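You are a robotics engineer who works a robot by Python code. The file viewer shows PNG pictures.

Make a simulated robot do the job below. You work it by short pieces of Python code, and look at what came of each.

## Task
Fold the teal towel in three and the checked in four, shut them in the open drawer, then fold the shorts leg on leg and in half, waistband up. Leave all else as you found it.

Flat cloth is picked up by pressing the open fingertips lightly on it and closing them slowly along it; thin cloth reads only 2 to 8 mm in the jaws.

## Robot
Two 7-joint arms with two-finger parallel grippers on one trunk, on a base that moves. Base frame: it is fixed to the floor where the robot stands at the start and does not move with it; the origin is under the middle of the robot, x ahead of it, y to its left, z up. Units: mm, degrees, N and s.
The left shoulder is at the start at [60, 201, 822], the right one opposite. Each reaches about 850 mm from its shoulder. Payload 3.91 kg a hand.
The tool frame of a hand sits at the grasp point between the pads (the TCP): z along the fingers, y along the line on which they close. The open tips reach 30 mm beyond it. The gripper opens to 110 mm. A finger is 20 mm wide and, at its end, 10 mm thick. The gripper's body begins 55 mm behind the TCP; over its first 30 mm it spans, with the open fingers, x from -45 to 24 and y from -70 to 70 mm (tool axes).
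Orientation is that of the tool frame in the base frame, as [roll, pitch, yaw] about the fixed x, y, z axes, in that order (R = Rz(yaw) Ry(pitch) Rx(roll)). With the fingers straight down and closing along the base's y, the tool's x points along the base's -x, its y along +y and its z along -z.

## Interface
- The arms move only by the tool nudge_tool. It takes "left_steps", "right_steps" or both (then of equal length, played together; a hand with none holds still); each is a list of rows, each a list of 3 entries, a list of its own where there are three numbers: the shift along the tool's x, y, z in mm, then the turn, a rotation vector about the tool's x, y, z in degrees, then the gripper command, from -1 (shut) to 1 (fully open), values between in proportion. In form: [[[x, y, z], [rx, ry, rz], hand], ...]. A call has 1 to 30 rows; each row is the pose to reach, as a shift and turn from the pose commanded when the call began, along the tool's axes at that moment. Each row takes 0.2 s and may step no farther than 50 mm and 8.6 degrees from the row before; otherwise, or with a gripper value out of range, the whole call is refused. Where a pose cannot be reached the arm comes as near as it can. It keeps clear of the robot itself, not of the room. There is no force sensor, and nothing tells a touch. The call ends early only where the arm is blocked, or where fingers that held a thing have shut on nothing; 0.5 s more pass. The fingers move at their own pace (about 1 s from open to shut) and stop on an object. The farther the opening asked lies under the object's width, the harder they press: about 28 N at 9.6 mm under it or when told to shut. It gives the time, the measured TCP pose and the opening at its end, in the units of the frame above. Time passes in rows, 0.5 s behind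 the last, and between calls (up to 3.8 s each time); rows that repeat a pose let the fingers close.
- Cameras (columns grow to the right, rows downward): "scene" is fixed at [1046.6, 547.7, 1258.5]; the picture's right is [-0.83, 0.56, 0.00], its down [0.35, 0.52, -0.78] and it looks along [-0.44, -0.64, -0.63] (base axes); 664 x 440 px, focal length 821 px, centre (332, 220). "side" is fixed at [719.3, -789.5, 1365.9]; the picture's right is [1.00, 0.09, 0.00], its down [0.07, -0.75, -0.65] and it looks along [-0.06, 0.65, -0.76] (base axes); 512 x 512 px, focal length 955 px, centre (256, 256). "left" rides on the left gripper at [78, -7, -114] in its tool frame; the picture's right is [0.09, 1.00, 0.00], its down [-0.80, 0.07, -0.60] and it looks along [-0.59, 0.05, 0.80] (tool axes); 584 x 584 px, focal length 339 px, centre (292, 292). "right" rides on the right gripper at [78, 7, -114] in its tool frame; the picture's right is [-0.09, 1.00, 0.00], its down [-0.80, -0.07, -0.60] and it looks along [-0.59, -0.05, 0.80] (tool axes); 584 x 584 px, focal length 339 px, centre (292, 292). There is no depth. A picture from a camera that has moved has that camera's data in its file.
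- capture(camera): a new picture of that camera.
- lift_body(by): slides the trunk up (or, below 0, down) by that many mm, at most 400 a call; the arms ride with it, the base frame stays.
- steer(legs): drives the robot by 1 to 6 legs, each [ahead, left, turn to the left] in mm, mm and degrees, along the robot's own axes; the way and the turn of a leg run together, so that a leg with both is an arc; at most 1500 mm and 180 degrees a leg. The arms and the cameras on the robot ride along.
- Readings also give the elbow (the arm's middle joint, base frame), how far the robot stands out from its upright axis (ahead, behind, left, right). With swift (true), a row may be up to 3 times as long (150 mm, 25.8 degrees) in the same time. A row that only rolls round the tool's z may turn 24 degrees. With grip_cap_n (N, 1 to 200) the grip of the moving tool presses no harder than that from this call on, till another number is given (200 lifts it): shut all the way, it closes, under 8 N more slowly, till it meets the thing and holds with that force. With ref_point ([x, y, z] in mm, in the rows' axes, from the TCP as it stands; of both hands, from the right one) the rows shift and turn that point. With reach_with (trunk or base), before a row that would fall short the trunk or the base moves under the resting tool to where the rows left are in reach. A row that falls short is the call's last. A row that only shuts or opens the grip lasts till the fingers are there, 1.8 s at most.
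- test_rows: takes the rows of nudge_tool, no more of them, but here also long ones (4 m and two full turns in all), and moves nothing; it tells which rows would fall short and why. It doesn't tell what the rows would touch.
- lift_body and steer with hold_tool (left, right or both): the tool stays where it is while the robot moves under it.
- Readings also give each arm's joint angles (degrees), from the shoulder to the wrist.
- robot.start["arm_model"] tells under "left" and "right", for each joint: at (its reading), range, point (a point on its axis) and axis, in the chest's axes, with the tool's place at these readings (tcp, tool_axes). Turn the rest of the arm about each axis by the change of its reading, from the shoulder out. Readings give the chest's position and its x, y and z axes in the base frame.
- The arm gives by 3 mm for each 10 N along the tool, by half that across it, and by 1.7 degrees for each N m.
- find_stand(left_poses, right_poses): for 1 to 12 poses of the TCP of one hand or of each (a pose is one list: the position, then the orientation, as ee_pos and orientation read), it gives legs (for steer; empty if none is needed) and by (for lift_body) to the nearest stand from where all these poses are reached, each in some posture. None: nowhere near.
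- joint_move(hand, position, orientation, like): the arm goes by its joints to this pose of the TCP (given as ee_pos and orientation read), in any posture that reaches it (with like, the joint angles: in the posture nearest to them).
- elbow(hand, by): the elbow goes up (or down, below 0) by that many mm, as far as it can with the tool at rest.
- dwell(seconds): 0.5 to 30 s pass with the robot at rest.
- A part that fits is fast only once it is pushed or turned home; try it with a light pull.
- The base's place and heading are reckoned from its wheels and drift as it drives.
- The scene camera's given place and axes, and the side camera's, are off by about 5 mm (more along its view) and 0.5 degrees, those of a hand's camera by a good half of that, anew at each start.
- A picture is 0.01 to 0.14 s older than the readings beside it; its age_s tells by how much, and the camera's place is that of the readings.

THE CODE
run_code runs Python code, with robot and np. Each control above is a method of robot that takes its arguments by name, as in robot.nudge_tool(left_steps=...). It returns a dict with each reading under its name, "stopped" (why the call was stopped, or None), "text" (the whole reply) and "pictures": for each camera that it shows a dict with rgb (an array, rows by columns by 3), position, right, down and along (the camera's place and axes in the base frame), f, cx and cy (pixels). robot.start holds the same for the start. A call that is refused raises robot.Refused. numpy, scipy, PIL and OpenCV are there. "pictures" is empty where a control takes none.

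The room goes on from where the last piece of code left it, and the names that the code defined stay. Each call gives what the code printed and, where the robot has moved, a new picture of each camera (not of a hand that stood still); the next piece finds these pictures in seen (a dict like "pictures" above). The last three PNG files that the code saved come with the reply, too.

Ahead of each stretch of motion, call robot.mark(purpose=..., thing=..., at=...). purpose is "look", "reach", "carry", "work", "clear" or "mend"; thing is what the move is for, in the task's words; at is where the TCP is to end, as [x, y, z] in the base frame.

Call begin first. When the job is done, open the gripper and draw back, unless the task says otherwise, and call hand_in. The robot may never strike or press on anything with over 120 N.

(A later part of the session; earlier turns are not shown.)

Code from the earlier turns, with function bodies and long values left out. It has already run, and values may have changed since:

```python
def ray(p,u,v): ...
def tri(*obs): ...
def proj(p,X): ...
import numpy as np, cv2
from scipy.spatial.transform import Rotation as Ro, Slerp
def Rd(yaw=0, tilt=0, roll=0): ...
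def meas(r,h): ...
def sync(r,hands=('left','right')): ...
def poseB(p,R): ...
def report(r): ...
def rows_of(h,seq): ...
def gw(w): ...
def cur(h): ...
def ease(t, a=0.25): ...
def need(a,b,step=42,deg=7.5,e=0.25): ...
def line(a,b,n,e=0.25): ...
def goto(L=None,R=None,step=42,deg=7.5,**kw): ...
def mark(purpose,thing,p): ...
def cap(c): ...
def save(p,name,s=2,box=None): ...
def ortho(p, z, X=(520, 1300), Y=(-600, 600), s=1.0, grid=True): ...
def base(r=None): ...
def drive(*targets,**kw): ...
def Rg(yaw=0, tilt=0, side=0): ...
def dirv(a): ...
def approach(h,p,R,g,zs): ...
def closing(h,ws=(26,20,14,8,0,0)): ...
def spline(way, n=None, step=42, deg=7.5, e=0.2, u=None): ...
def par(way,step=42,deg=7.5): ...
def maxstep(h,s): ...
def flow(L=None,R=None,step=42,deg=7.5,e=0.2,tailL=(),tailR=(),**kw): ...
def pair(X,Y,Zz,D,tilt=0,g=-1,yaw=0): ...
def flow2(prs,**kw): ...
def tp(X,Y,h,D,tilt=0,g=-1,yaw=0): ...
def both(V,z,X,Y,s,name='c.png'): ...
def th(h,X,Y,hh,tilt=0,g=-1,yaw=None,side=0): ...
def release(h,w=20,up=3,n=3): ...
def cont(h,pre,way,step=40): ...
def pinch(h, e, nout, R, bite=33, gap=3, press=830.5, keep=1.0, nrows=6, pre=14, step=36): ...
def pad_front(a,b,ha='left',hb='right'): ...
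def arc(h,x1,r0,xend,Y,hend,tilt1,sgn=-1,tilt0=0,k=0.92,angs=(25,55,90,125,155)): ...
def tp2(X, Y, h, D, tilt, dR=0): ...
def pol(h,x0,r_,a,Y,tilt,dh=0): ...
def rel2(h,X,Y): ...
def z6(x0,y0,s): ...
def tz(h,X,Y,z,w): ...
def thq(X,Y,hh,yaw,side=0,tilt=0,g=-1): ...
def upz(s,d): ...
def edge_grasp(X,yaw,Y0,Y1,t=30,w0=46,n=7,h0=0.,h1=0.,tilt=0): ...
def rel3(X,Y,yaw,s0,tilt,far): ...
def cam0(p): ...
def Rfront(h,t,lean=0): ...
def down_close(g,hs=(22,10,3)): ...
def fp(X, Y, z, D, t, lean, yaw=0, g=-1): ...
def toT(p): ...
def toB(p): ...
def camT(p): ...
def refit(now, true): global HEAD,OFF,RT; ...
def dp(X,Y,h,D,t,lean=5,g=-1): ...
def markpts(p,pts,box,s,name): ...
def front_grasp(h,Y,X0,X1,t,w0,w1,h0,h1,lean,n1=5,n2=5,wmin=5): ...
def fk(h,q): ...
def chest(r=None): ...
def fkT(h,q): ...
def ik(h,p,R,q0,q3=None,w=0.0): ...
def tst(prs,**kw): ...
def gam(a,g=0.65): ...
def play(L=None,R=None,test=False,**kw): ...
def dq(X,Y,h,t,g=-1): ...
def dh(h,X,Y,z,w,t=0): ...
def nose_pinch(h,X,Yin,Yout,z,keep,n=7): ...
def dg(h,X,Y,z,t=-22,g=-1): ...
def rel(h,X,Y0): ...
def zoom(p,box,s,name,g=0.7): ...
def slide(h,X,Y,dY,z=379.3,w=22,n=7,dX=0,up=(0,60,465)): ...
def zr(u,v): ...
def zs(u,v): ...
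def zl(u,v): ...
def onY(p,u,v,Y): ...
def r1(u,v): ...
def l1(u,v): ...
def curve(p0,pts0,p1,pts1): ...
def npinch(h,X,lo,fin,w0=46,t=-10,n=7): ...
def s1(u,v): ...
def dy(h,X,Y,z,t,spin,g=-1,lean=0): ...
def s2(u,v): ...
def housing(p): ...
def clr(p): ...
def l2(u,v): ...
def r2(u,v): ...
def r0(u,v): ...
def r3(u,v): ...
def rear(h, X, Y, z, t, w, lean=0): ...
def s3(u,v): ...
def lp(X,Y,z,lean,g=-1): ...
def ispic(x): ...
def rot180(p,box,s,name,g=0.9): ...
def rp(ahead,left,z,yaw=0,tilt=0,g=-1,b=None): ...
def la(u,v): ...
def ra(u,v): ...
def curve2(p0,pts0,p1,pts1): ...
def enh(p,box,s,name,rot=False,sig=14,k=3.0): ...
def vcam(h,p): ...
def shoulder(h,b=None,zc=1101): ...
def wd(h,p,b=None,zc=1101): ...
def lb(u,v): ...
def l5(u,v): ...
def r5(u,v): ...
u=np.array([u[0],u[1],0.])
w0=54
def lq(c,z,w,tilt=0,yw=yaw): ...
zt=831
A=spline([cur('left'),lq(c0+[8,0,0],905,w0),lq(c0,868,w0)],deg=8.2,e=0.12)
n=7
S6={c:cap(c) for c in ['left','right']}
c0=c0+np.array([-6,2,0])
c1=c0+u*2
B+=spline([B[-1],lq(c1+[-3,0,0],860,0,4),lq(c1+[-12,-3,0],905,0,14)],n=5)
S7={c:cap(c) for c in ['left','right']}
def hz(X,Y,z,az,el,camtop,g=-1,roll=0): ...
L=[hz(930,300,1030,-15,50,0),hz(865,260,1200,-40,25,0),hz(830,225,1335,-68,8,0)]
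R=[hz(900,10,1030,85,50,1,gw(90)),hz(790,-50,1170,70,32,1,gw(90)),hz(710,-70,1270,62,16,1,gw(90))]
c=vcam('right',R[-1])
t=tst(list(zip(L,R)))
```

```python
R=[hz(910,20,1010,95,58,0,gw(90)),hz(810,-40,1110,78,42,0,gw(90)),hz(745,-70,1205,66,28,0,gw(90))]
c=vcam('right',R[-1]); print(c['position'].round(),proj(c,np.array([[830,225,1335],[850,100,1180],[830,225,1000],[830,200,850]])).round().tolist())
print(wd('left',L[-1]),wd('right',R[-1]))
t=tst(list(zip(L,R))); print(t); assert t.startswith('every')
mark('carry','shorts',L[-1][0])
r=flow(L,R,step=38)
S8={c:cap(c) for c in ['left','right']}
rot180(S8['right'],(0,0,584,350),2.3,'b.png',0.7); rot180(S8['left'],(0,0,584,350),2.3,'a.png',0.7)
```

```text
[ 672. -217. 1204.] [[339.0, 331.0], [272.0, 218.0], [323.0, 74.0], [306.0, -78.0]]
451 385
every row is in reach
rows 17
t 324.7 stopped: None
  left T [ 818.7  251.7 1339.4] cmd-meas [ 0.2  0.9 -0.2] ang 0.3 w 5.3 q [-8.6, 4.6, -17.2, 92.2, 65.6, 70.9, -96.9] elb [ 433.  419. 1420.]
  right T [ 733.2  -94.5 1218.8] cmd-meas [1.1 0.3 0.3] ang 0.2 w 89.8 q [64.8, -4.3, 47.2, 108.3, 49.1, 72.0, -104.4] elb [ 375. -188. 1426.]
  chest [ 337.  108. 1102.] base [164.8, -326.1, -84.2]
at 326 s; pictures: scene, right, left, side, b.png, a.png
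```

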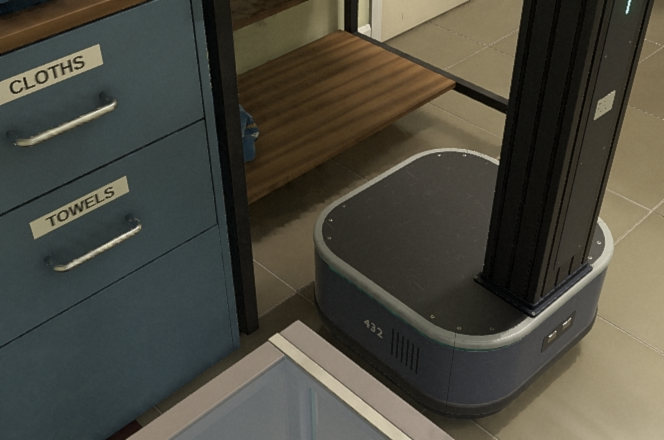

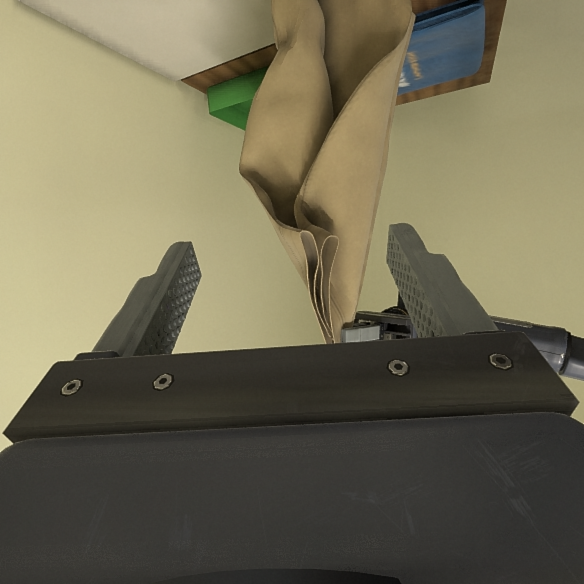

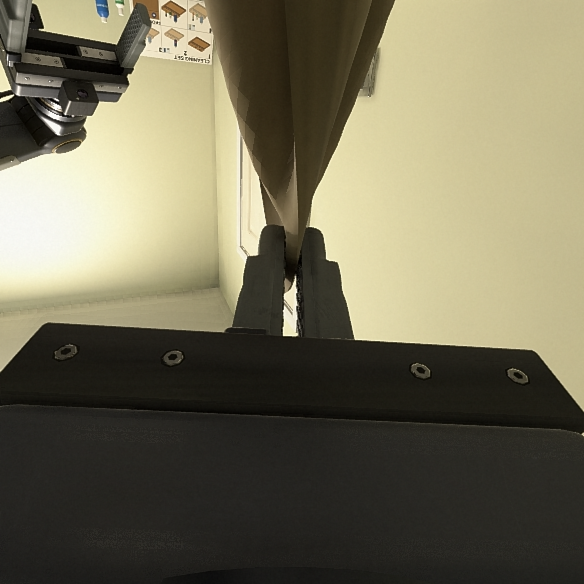

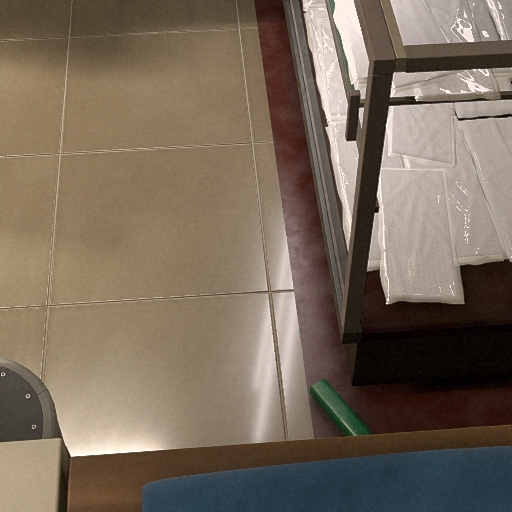

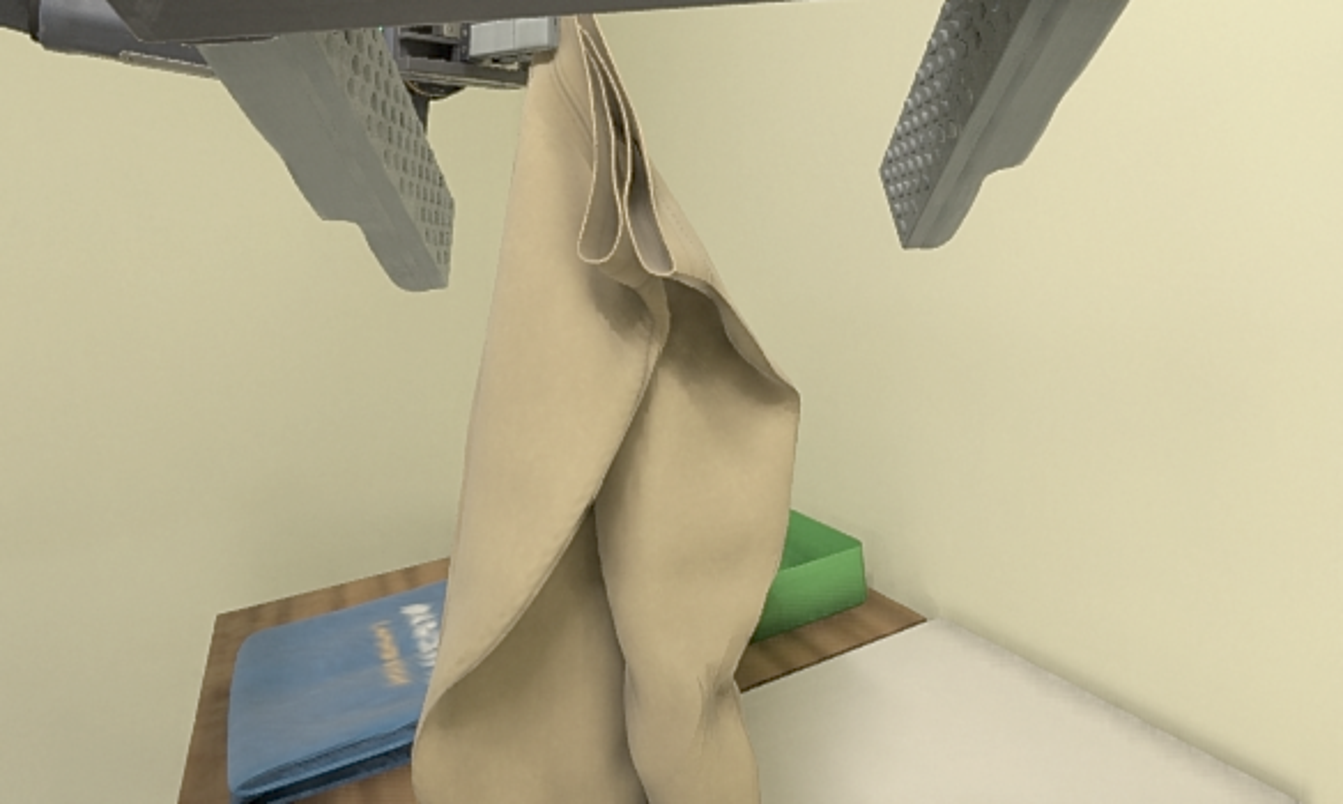

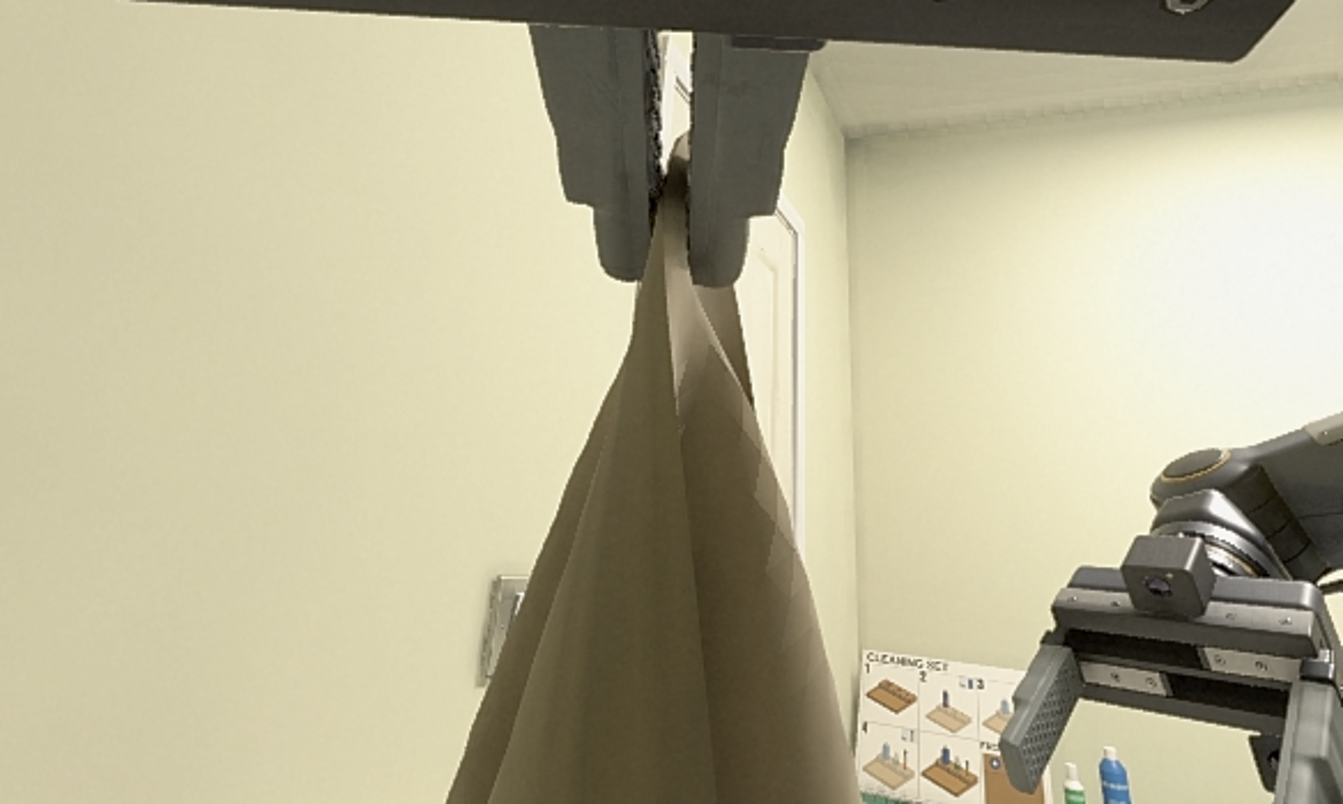

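```python
rot180(S8['right'],(260,190,380,350),7,'a.png',0.9)
enh(S8['right'],(260,190,380,350),7,'b.png',True,sig=8,k=2.5)
zoom(S8['left'],(240,170,340,345),6,'c.png',0.5)
for uv in [(325,236),(297,231)]:
    o,d=ray(S8['right'],*uv); 
    for s in (330,360,390,420): print(uv,(o+d/np.linalg.norm(d)*s).round(),round(np.linalg.norm(o+d/np.linalg.norm(d)*s-np.array([826,235,1336]))))
```

```text
(325, 236) [ 789.   92. 1201.] 201
(325, 236) [ 799.  120. 1201.] 180
(325, 236) [ 810.  148. 1200.] 162
(325, 236) [ 821.  176. 1200.] 148
(297, 231) [ 813.   81. 1194.] 210
(297, 231) [ 826.  108. 1193.] 191
(297, 231) [ 838.  135. 1192.] 175
(297, 231) [ 851.  162. 1191.] 164
at 326 s; pictures: a.png, b.png, c.png
```

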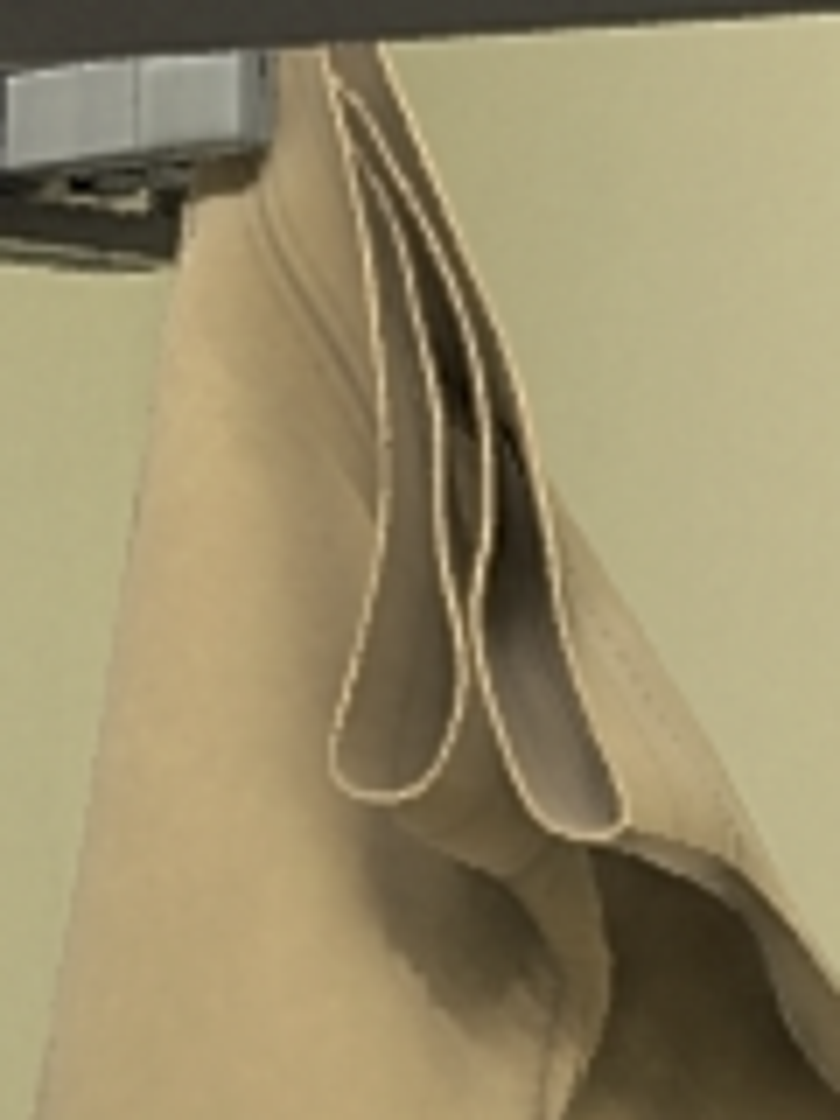

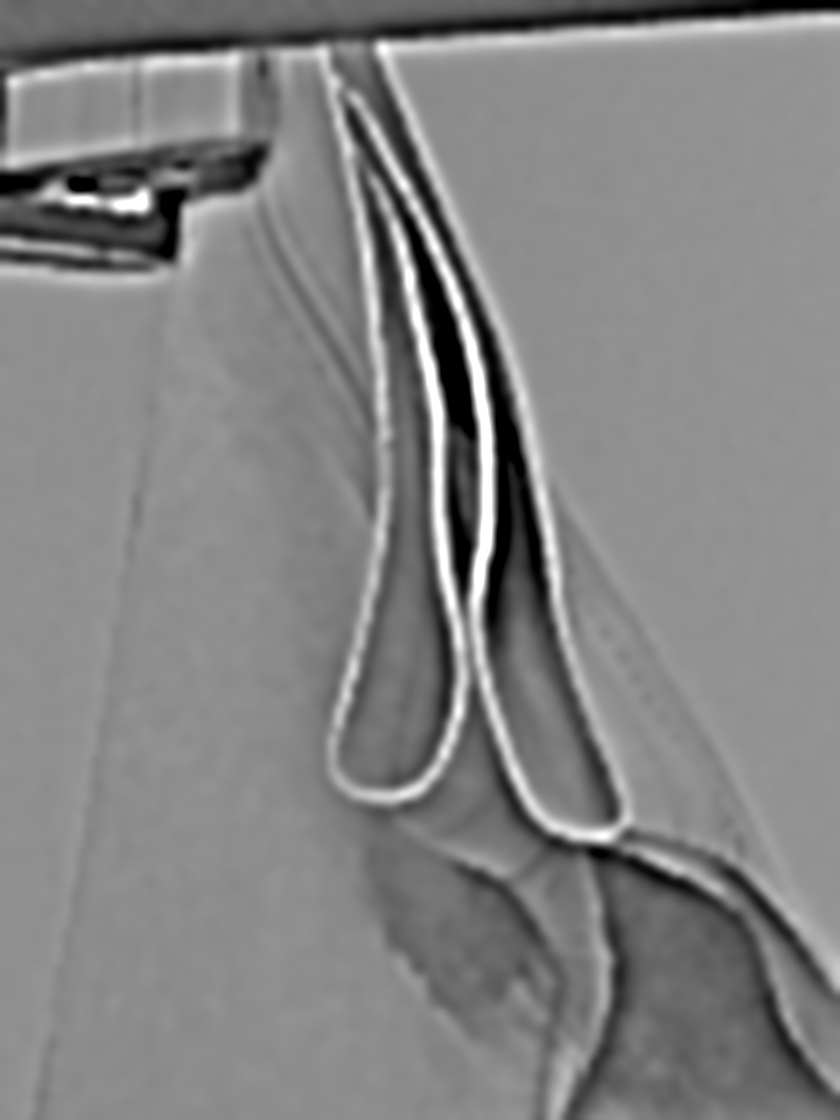

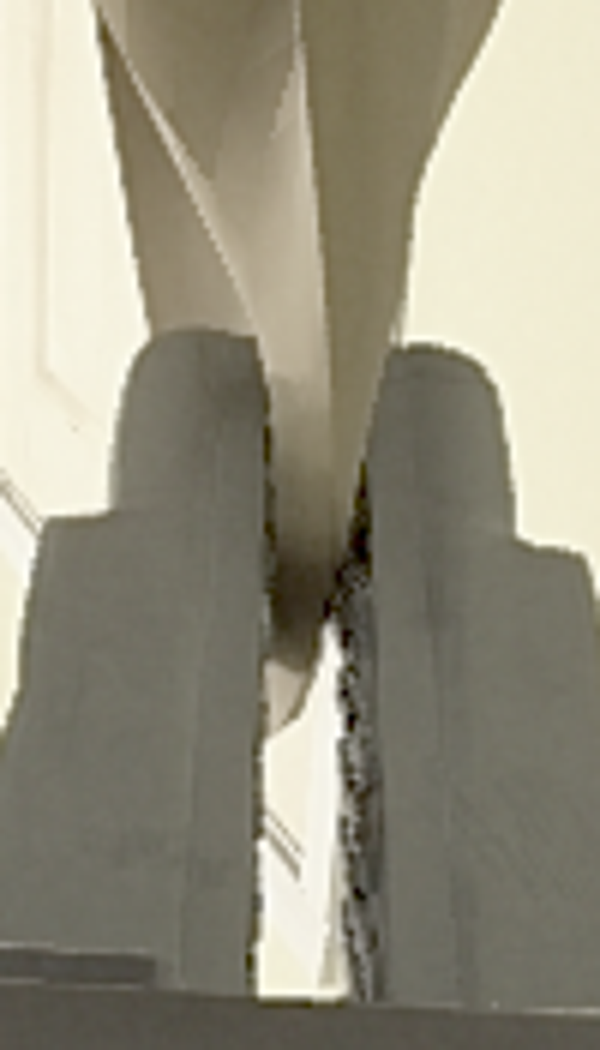

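```python
R=[hz(798,86,1258,71,41,0,gw(84))]
c=vcam('right',R[-1]); print(c['position'].round(),proj(c,np.array([[830,225,1335],[800,120,1201],[826,108,1193]])).round().tolist(),wd('right',R[-1]))
t=flow(None,R,test=True)['text'][:200]; print(t); assert t.startswith('every')
mark('reach','shorts',R[-1][0])
r=flow(None,R,step=34)
S9={c:cap(c) for c in ['left','right']}
rot180(S9['right'],(100,0,500,350),3,'b.png',0.9)
```

```text
[ 739.  -63. 1294.] [[325.0, 364.0], [304.0, 157.0], [254.0, 146.0]] 470
rows 6
every row is in reach
every row is in reach
rows 7
t 333.0 stopped: None
  left T [ 818.2  251.8 1339.5] cmd-meas [ 0.7  0.7 -0.3] ang 0.2 w 5.3 q [-8.5, 4.7, -17.3, 92.3, 66.0, 71.4, -97.4] elb [ 434.  418. 1420.]
  right T [ 789.9   65.4 1277.1] cmd-meas [ 0.7 -0.9  0.6] ang 0.3 w 83.8 q [25.7, 17.5, 59.4, 88.5, 1.8, 56.7, -47.2] elb [ 475. -250. 1390.]
  chest [ 338.  108. 1102.] base [164.8, -326.0, -84.2]
at 333 s; pictures: scene, right, side, b.png
```

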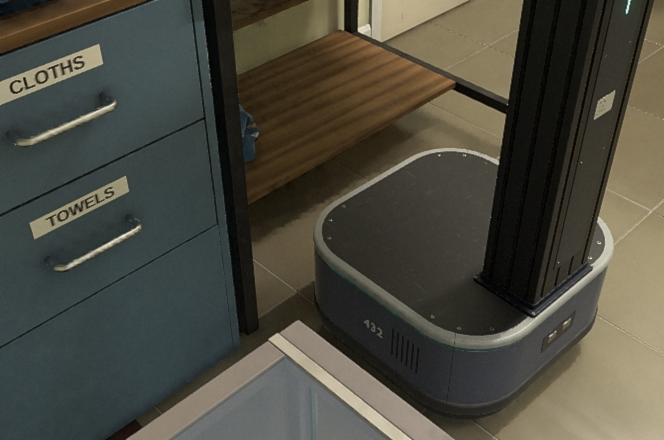

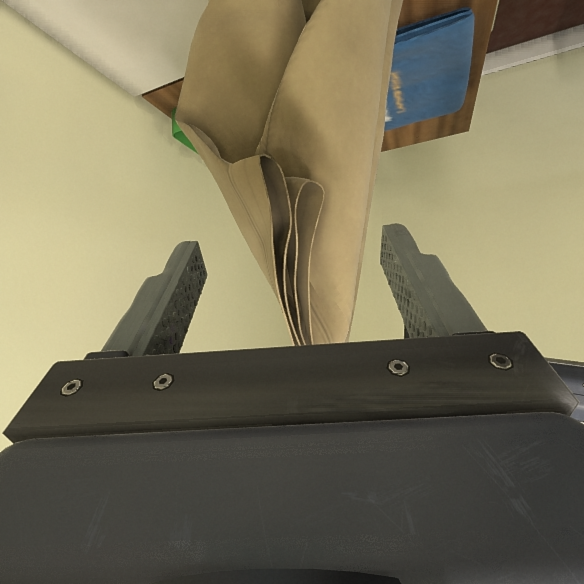

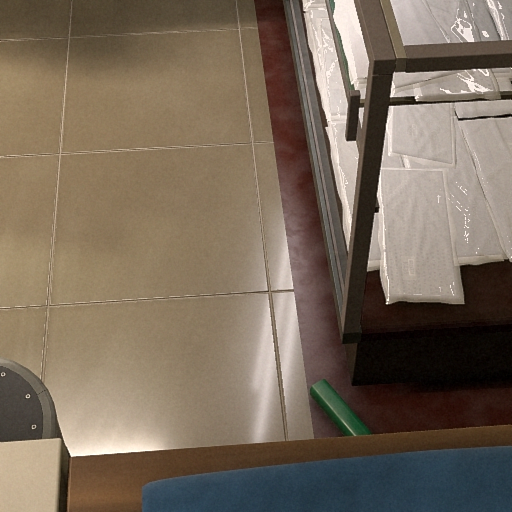

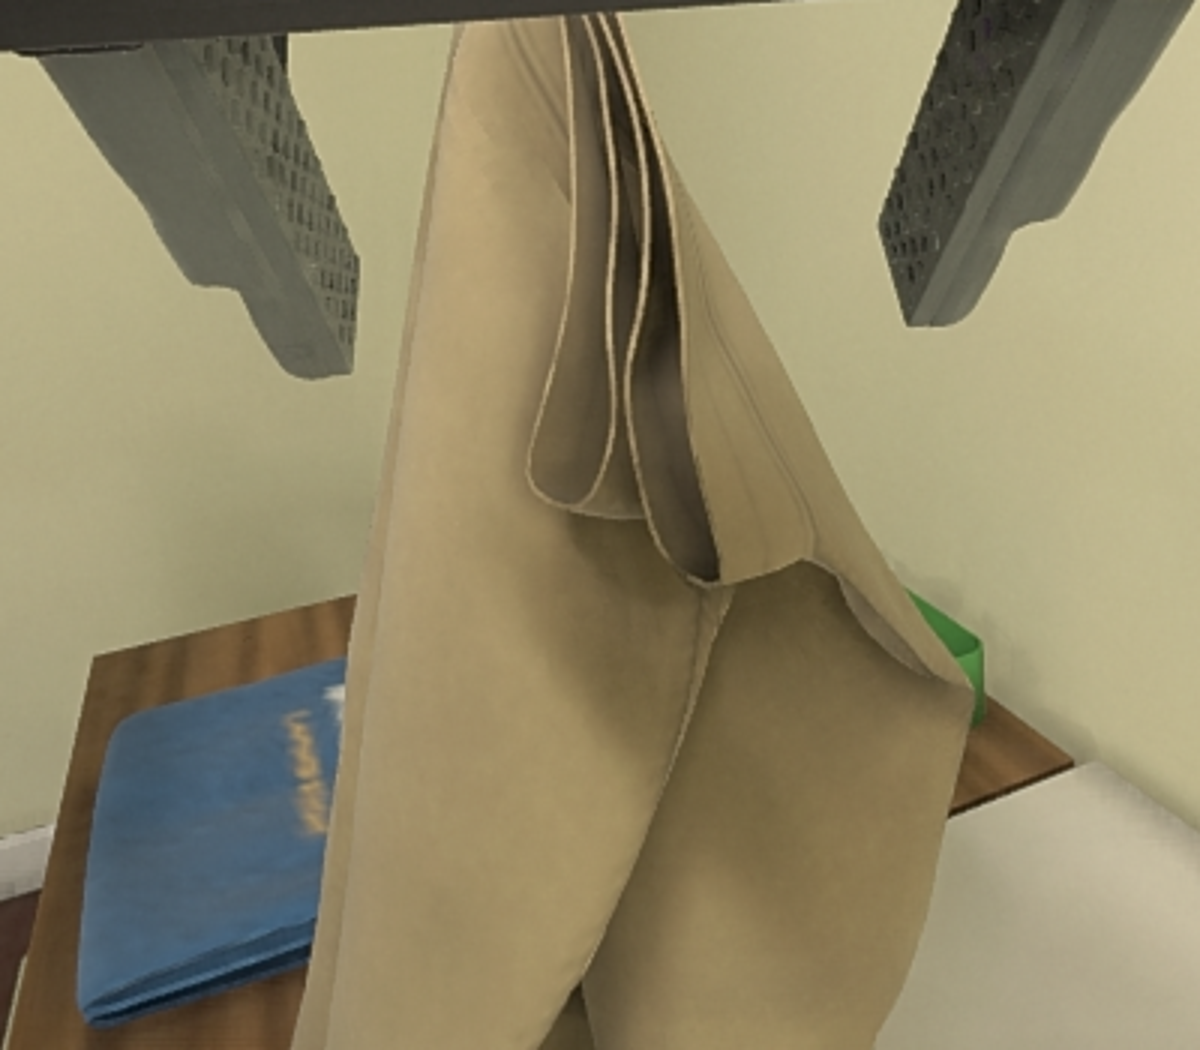

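```python
def a8(u,v): return (S8['right'],380-u/7,350-v/7)
def a9(u,v): return (S9['right'],500-u/3,350-v/3)
pA=tri(a8(385,801),a9(568,507)); pB=tri(a8(595,838),a9(708,584)); print('near end',pA,'far end',pB)
print('contact',tri(a8(470,635),a9(620,385)))
print('far band low',tri(a8(735,868),a9(805,560)))
print('far kink',tri((S8['right'],584-800/2.3,350-397/2.3),a9(975,700)))
print('near outer'); curve(S8['right'],[a8(*a)[1:] for a in [(325,50),(352,160),(375,320),(386,450),(375,570),(345,690),(331,760)]],S9['right'],[a9(*a)[1:] for a in [(565,40),(573,150),(572,250),(558,340),(535,430),(528,470)]])
print('far outer'); curve(S8['right'],[a8(*a)[1:] for a in [(380,45),(440,210),(500,340),(540,470),(560,610),(595,730),(627,815)]],S9['right'],[a9(*a)[1:] for a in [(625,40),(665,165),(682,300),(692,440),(715,550)]])
print('band low far'); curve(S8['right'],[a8(*a)[1:] for a in [(555,490),(640,640),(700,760),(735,868)]],S9['right'],[a9(*a)[1:] for a in [(715,330),(760,420),(800,500)]])
zoom(S9['right'],(220,130,350,350),5,'a.png',0.8)
```

```text
near end (array([ 808.9,  152. , 1200.1]), [2.5, 2.5]) far end (array([ 828.6,  118.8, 1191.9]), [3.8, 3.8])
contact (array([ 824.1,  150.8, 1226.2]), [3.6, 3.6])
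far band low (array([ 860.4,  132.7, 1184. ]), [3.9, 3.9])
far kink (array([ 926.9,  158. , 1116.7]), [2.0, 2.0])
near outer
   [ 811.  147. 1305.] [0.0, 0.0]
   [ 801.  117. 1283.] [0.0, 0.0]
   [ 786.   78. 1271.] [0.0, 0.0]
   [ 770.   39. 1268.] [0.0, 0.0]
   [ 759.   12. 1268.] [0.0, 0.0]
   [ 757.    7. 1267.] [0.0, 0.0]
far outer
   [ 830.  159. 1306.] [0.0, 0.0]
   [ 824.  127. 1278.] [0.0, 0.0]
   [ 798.   67. 1264.] [0.0, 0.0]
   [ 782.   31. 1257.] [0.0, 0.0]
   [ 777.   19. 1251.] [0.0, 0.0]
band low far
   [ 828.  116. 1246.] [0.7, 0.7]
   [ 827.   99. 1232.] [0.0, 0.0]
   [ 831.   93. 1218.] [0.0, 0.0]
at 333 s; pictures: a.png
```

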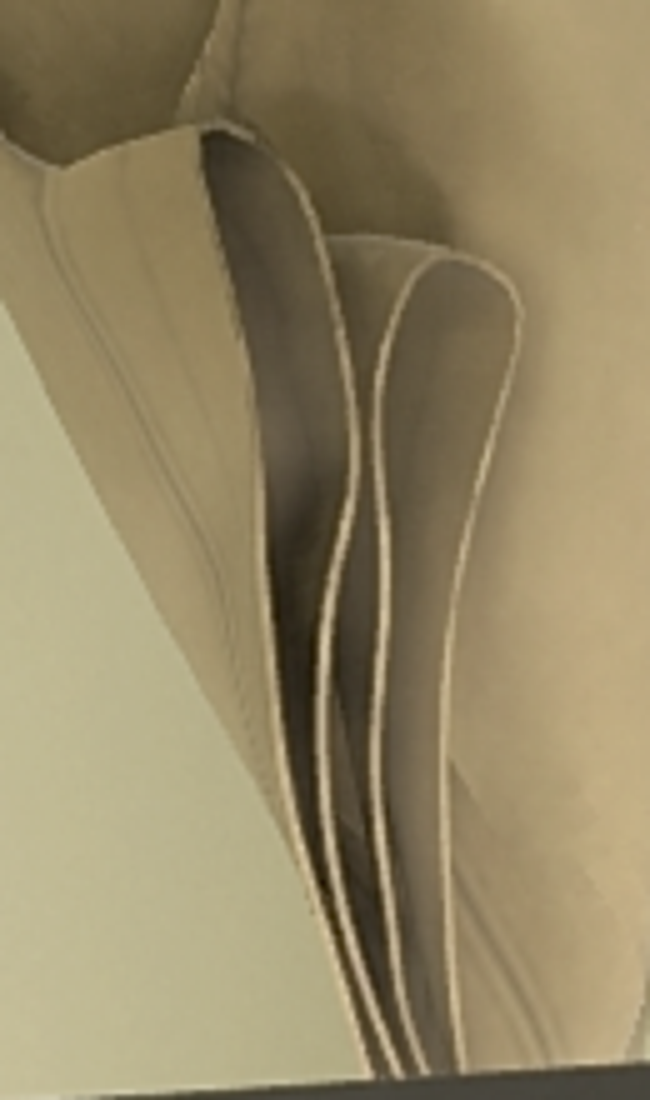

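```python
def frame(f,x):
    f=np.array(f,float); f/=np.linalg.norm(f); x=np.array(x,float); x=x-f*(x@f); x/=np.linalg.norm(x)
    return np.stack([x,np.cross(f,x),f],1)
Rg_=frame([0.71,0.56,-0.43],[-0.12,-0.52,-0.85]); E=np.array([824,152,1226.])
def rt(P,Rm,w): return (np.array(P,float)-30*Rm[:,2],Rm,gw(w) if w>0 else -1)
R=[rt(E-25*Rg_[:,2],Rg_,78)]
c=vcam('right',R[-1]); print(Rg_.round(2),c['position'].round(),proj(c,np.array([pA[0],pB[0],E])).round().tolist(),wd('right',R[-1]))
t=play(None,spline([cur('right')]+R,n=7)+[rt(E+32*Rg_[:,2],Rg_,78)],test=True)['text'][:200]; print(t); assert t.startswith('every')
mark('reach','shorts',R[-1][0])
r=flow(None,R,step=25)
S10={c:cap(c) for c in ['left','right']}
zoom(S10['right'],(130,60,460,350),4,'b.png',0.8)
```

```text
[[-0.1 -0.7  0.7]
 [-0.5  0.7  0.6]
 [-0.8 -0.3 -0.4]] [ 691.   22. 1230.] [[325.0, 172.0], [251.0, 131.0], [292.0, 220.0]] 359
every row is in reach
every row is in reach
rows 6
t 335.0 stopped: None
  left T [ 818.5  252.5 1339.3] cmd-meas [ 0.4  0.1 -0.1] ang 0.3 w 5.3 q [-8.4, 4.8, -17.3, 92.2, 66.0, 71.4, -97.5] elb [ 435.  418. 1420.]
  right T [ 784.7  121.8 1249.3] cmd-meas [ 0.3 -0.6  0.3] ang 0.3 w 77.9 q [-9.0, 6.6, 29.9, 113.4, -48.6, 11.6, 11.7] elb [ 424. -205. 1420.]
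  chest [ 337.  109. 1102.] base [164.8, -326.1, -84.2]
at 335 s; pictures: scene, right, side, b.png
```

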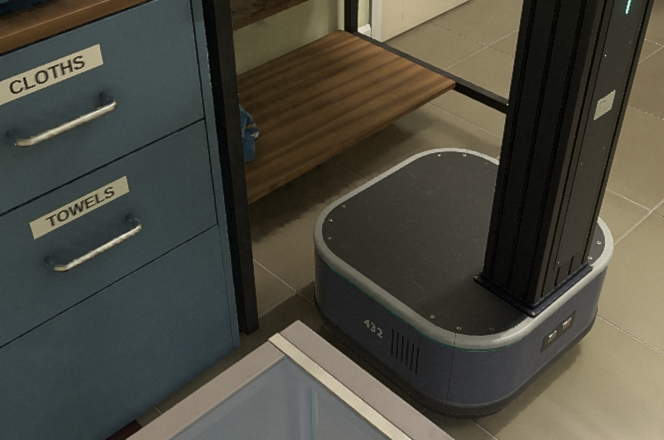

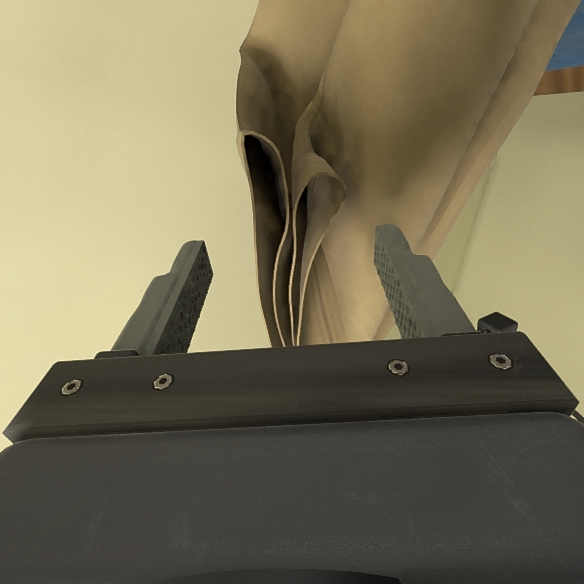

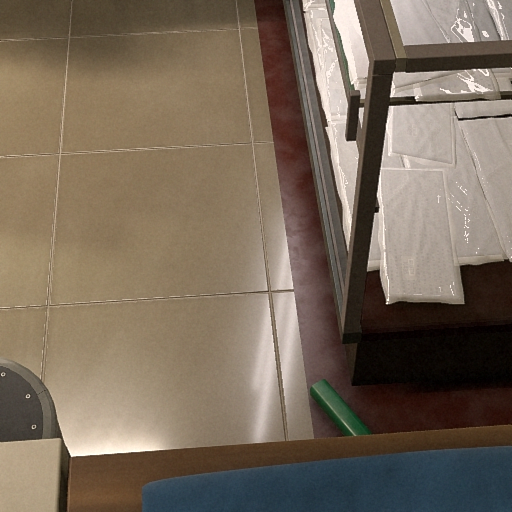

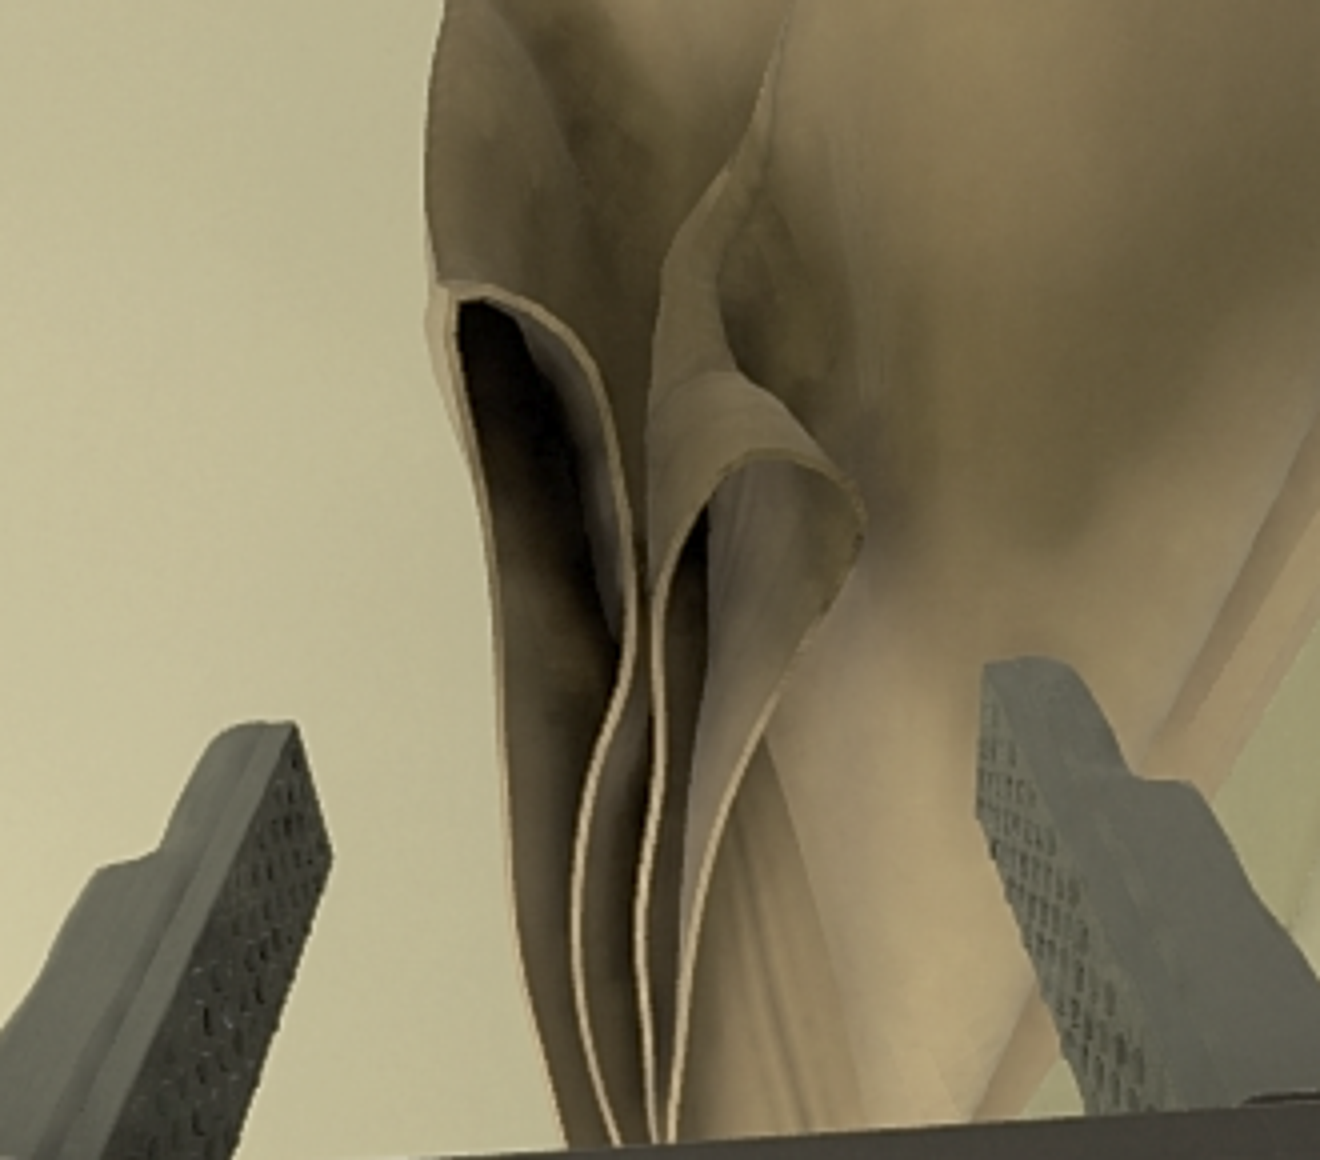

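```python
from scipy.interpolate import interp1d
def a10(u,v): return (S10['right'],130+u/4,60+v/4)
def b9(u,v): return (S9['right'],220+u/5,130+v/5)
def curve3(p0,pts0,p1,pts1):
    P0=np.array(pts0,float); Q=interp1d(np.arange(len(P0)),P0,axis=0)(np.linspace(0,len(P0)-1,300))
    return np.array([min((tri((p0,*a),(p1,*q)) for a in Q),key=lambda x:x[1][0])[0] for q in pts1])
ed={'far outer':([(205,140),(235,300),(258,440),(270,620),(290,820),(365,1075)],[(458,330),(490,520),(500,700),(512,880),(545,1060)]),
'far inner':([(300,180),(335,290),(356,440),(335,560),(320,700),(335,880),(398,1075)],[(605,390),(632,600),(610,740),(578,880),(590,1060)]),
'near inner':([(415,275),(381,370),(382,520),(381,700),(385,870),(425,1075)],[(685,520),(658,620),(657,780),(640,920),(648,1080)]),
'near outer':([(519,315),(495,450),(460,580),(444,700),(447,880),(462,1075)],[(858,550),(800,660),(735,790),(695,930),(675,1080)])}
for k,(a,b) in ed.items():
    P=curve3(S9['right'],[b9(*x)[1:] for x in a],S10['right'],[a10(*x)[1:] for x in b]); print(k,((P-E)@Rg_).round().tolist())
print('ends',((tri(a9(568,507),a10(770,452))[0]-E)@Rg_).round(),((tri(a9(708,584),a10(475,292))[0]-E)@Rg_).round())
print('left tips',((np.array([830,225,1335])-E)@Rg_).round())
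```

```text
far outer [[44.0, -17.0, -10.0], [22.0, -16.0, -10.0], [-1.0, -18.0, -12.0], [-29.0, -21.0, -12.0], [-63.0, -21.0, -12.0]]
far inner [[34.0, -1.0, -3.0], [9.0, -1.0, -6.0], [-12.0, -5.0, -4.0], [-34.0, -12.0, -6.0], [-68.0, -14.0, -7.0]]
near inner [[20.0, 7.0, -10.0], [7.0, 3.0, -8.0], [-19.0, 0.0, -4.0], [-41.0, -4.0, -6.0], [-75.0, -5.0, -5.0]]
near outer [[11.0, 29.0, -2.0], [-1.0, 21.0, -7.0], [-19.0, 11.0, -9.0], [-40.0, 4.0, -11.0], [-67.0, -1.0, -14.0]]
ends [25. 18. -5.] [ 46. -14.  -9.]
left tips [-131.   11.   -2.]
at 335 s; pictures: none, as the robot has not moved
```

```python
f_=Rg_[:,2]; E1=E+Rg_[:,1]*1+Rg_[:,0]*2
R=[rt(E1+d*f_,Rg_,78) for d in (-16,-2,12,22,27)]
R+=[rt(E1+(27+0.05*(i%2))*f_,Rg_,w) for i,w in enumerate((66,54,42,30,18,6))]+[rt(E1+27.2*f_,Rg_,0),rt(E1+27*f_,Rg_,0)]
mark('reach','shorts',R[-1][0])
r=play(None,R)
S11={c:cap(c) for c in ['left','right']}
zoom(S11['right'],(130,60,460,350),4,'b.png',0.7)
```

```text
t 344.9 stopped: None
  left T [ 818.5  252.5 1339.3] cmd-meas [ 0.4  0.1 -0.1] ang 0.3 w 5.3 q [-8.4, 4.8, -17.3, 92.2, 66.0, 71.4, -97.5] elb [ 434.  418. 1420.]
  right T [ 819.9  150.7 1225. ] cmd-meas [ 1.  -0.7  0.3] ang 0.3 w 7.0 q [-21.9, 15.6, 16.7, 109.0, -70.8, 9.3, 33.1] elb [ 470. -177. 1420.]
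  chest [ 337.  109. 1102.] base [164.8, -326.1, -84.2]
at 345 s; pictures: scene, right, side, b.png
```

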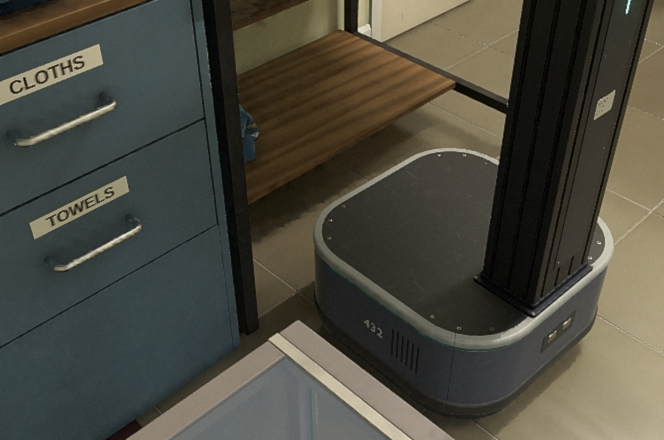

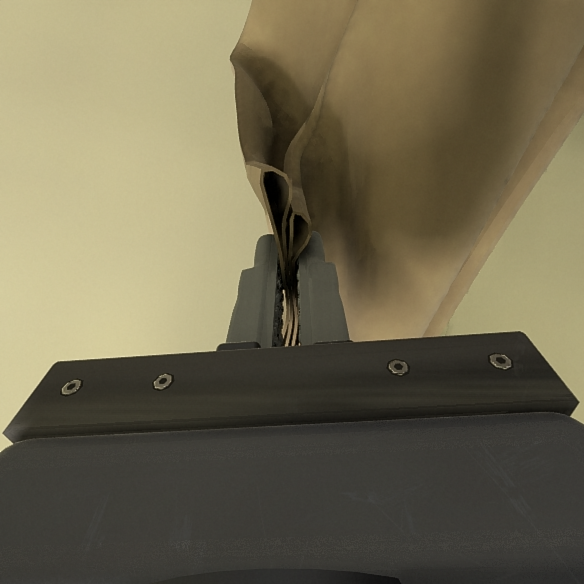

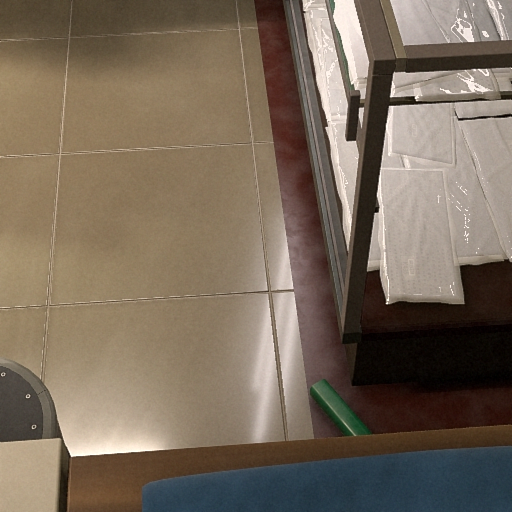

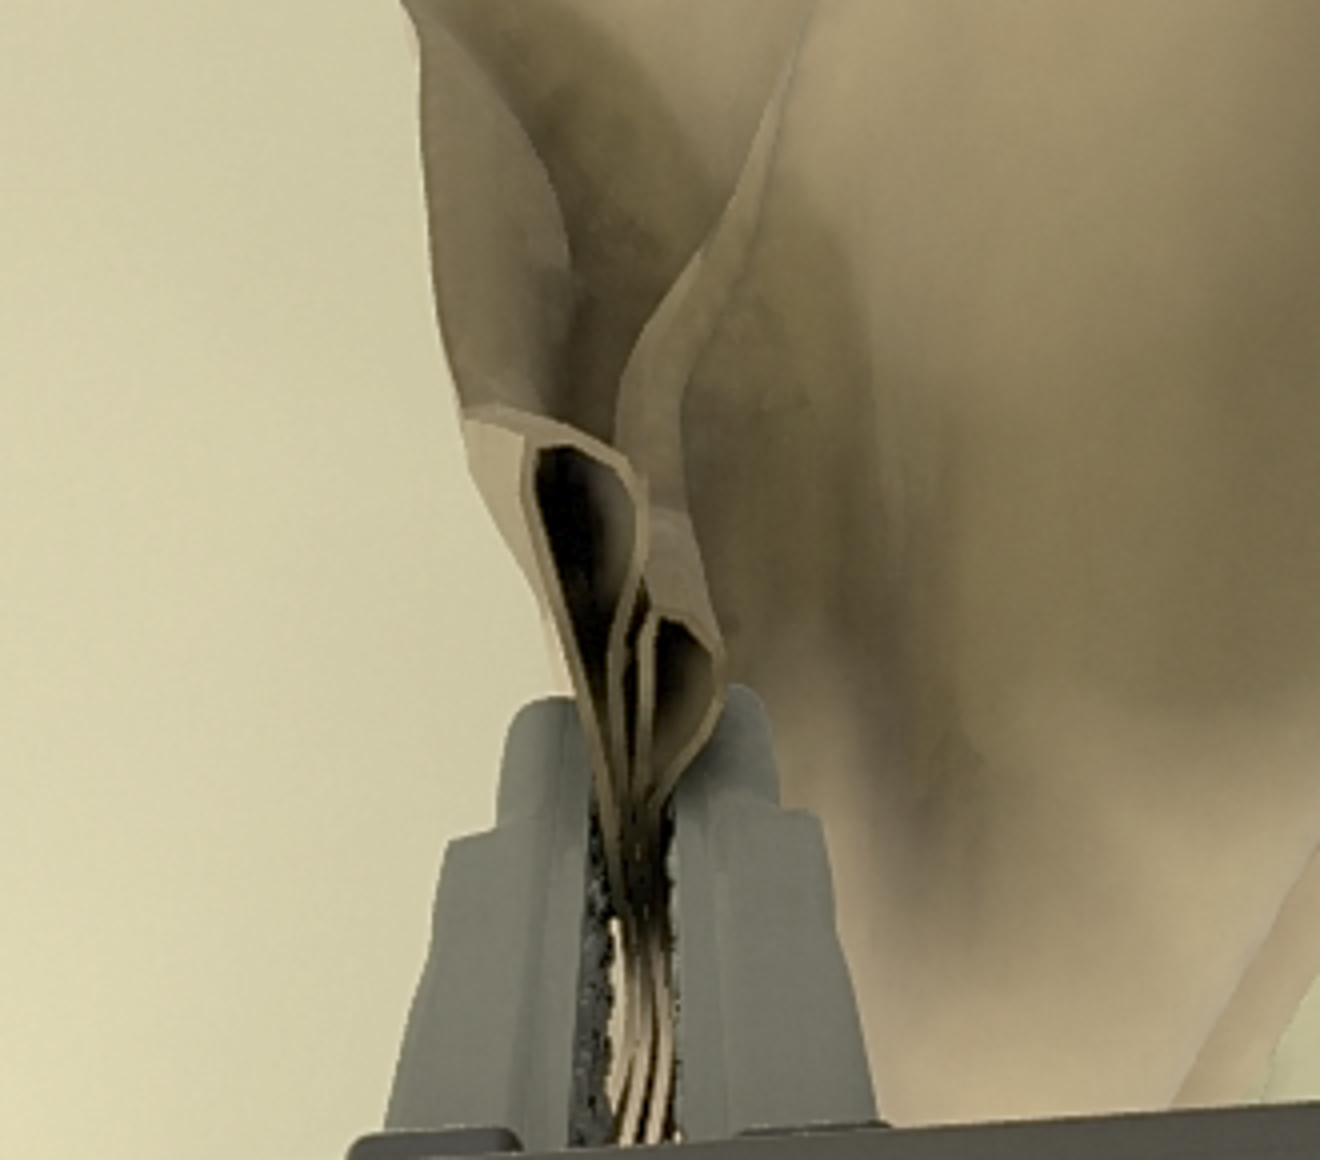

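```python
def band(X,Y,z,tilt,el=10,D=129,az=0,gl=-1,gr=-1,dz=0):
    # (X,Y,z): left fingertips; tilt>0: the cloth leaves the hands toward +X
    Q=(Ro.from_euler('z',az,degrees=True)*Ro.from_euler('y',-tilt,degrees=True)).as_matrix()
    Rl=Q@Rg(-90,0,-(90-el)); Rr_=Q@Rg(90,0,0)
    pl=np.array([X,Y,z],float); pr=pl+Q@np.array([0,-D,-13-dz])
    return (pl-30*Rl[:,2],Rl,gl),(pr-30*Rr_[:,2],Rr_,gr)
def tipof(p): return p[0]+30*p[1][:,2]
def blend(a,b,n,e=0.2,dmin=None):
    # move a pair to another pair, keeping the tip distance between the two end values
    out=[]; sl=[Slerp([0,1],Ro.from_matrix([a[i][1],b[i][1]])) for i in (0,1)]
    va,vb=tipof(a[1])-tipof(a[0]),tipof(b[1])-tipof(b[0]); la_,lb_=np.linalg.norm(va),np.linalg.norm(vb)
    for i in range(1,n+1):
        s=ease(i/n,e); pl=tipof(a[0])*(1-s)+tipof(b[0])*s; v=va/la_*(1-s)+vb/lb_*s; v=v/np.linalg.norm(v)*(la_*(1-s)+lb_*s-4*np.sin(np.pi*s))
        Rl,Rr_=sl[0](s).as_matrix(),sl[1](s).as_matrix()
        out.append(((pl-30*Rl[:,2],Rl,-1),(pl+v-30*Rr_[:,2],Rr_,-1)))
    return out
P1=band(865,170,1325,15,10)
rows_=blend((cur('left'),cur('right')),P1,13)
L=[p[0] for p in rows_]; R=[p[1] for p in rows_]
print(maxstep('left',L),maxstep('right',R),wd('left',L[-1]),wd('right',R[-1]))
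fut=[band(865,170,1250,15,10),band(760,170,1120,15,15),band(680,170,1040,5,20),band(770,170,980,-15,30),band(880,170,860,-35,42)]
t=play(L+[p[0] for p in fut],R+[p[1] for p in fut],test=True)['text']; print(t[:600])
print([(wd('left',a),wd('right',b)) for a,b in fut])
```

```text
(np.float64(6.809572838336742), np.float64(2.5415112734518903)) (np.float64(17.70834276181634), np.float64(6.2030089424964645)) 530 621
every row is in reach
every row is in reach
[(497, 570), (360, 413), (282, 342), (402, 468), (579, 636)]
at 345 s; pictures: scene, side
```

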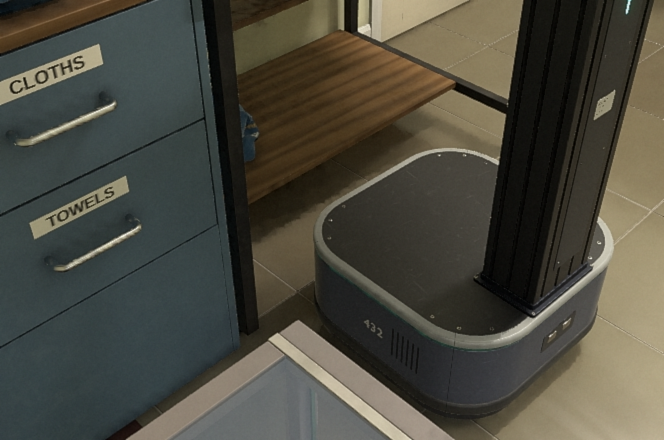

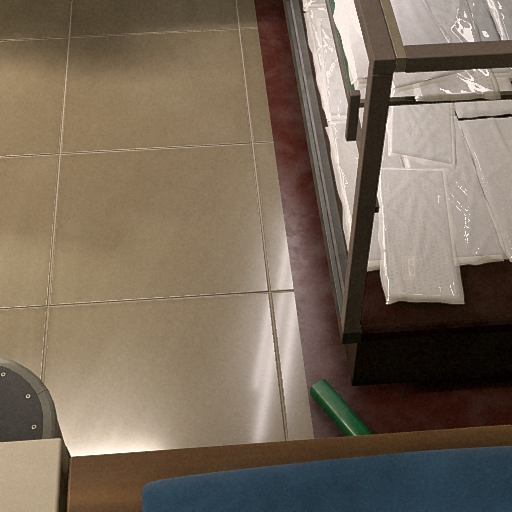

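```python
mark('work','shorts',R[-1][0])
r=play(L,R)
S12={c:cap(c) for c in ['left','right']}
zoom(S12['right'],(130,0,460,350),3.5,'b.png',0.7); zoom(S12['left'],(130,0,460,350),3,'a.png',0.6)
```

```text
t 348.0 stopped: None
  left T [ 862.6  198.3 1330.1] cmd-meas [ 1.1  1.2 -0.1] ang 0.4 w 5.3 q [-7.0, 23.7, -12.7, 71.7, 66.0, 87.5, -111.4] elb [ 540.  393. 1399.]
  right T [ 859.8   42.9 1341.2] cmd-meas [ 0.8 -1.9  0.2] ang 0.2 w 7.0 q [-22.8, 39.9, 37.6, 35.9, -50.6, 109.5, -58.4] elb [ 589. -111. 1374.]
  chest [ 338.  109. 1102.] base [164.8, -326.0, -84.2]
at 350 s; pictures: scene, right, left, side, b.png, a.png
```

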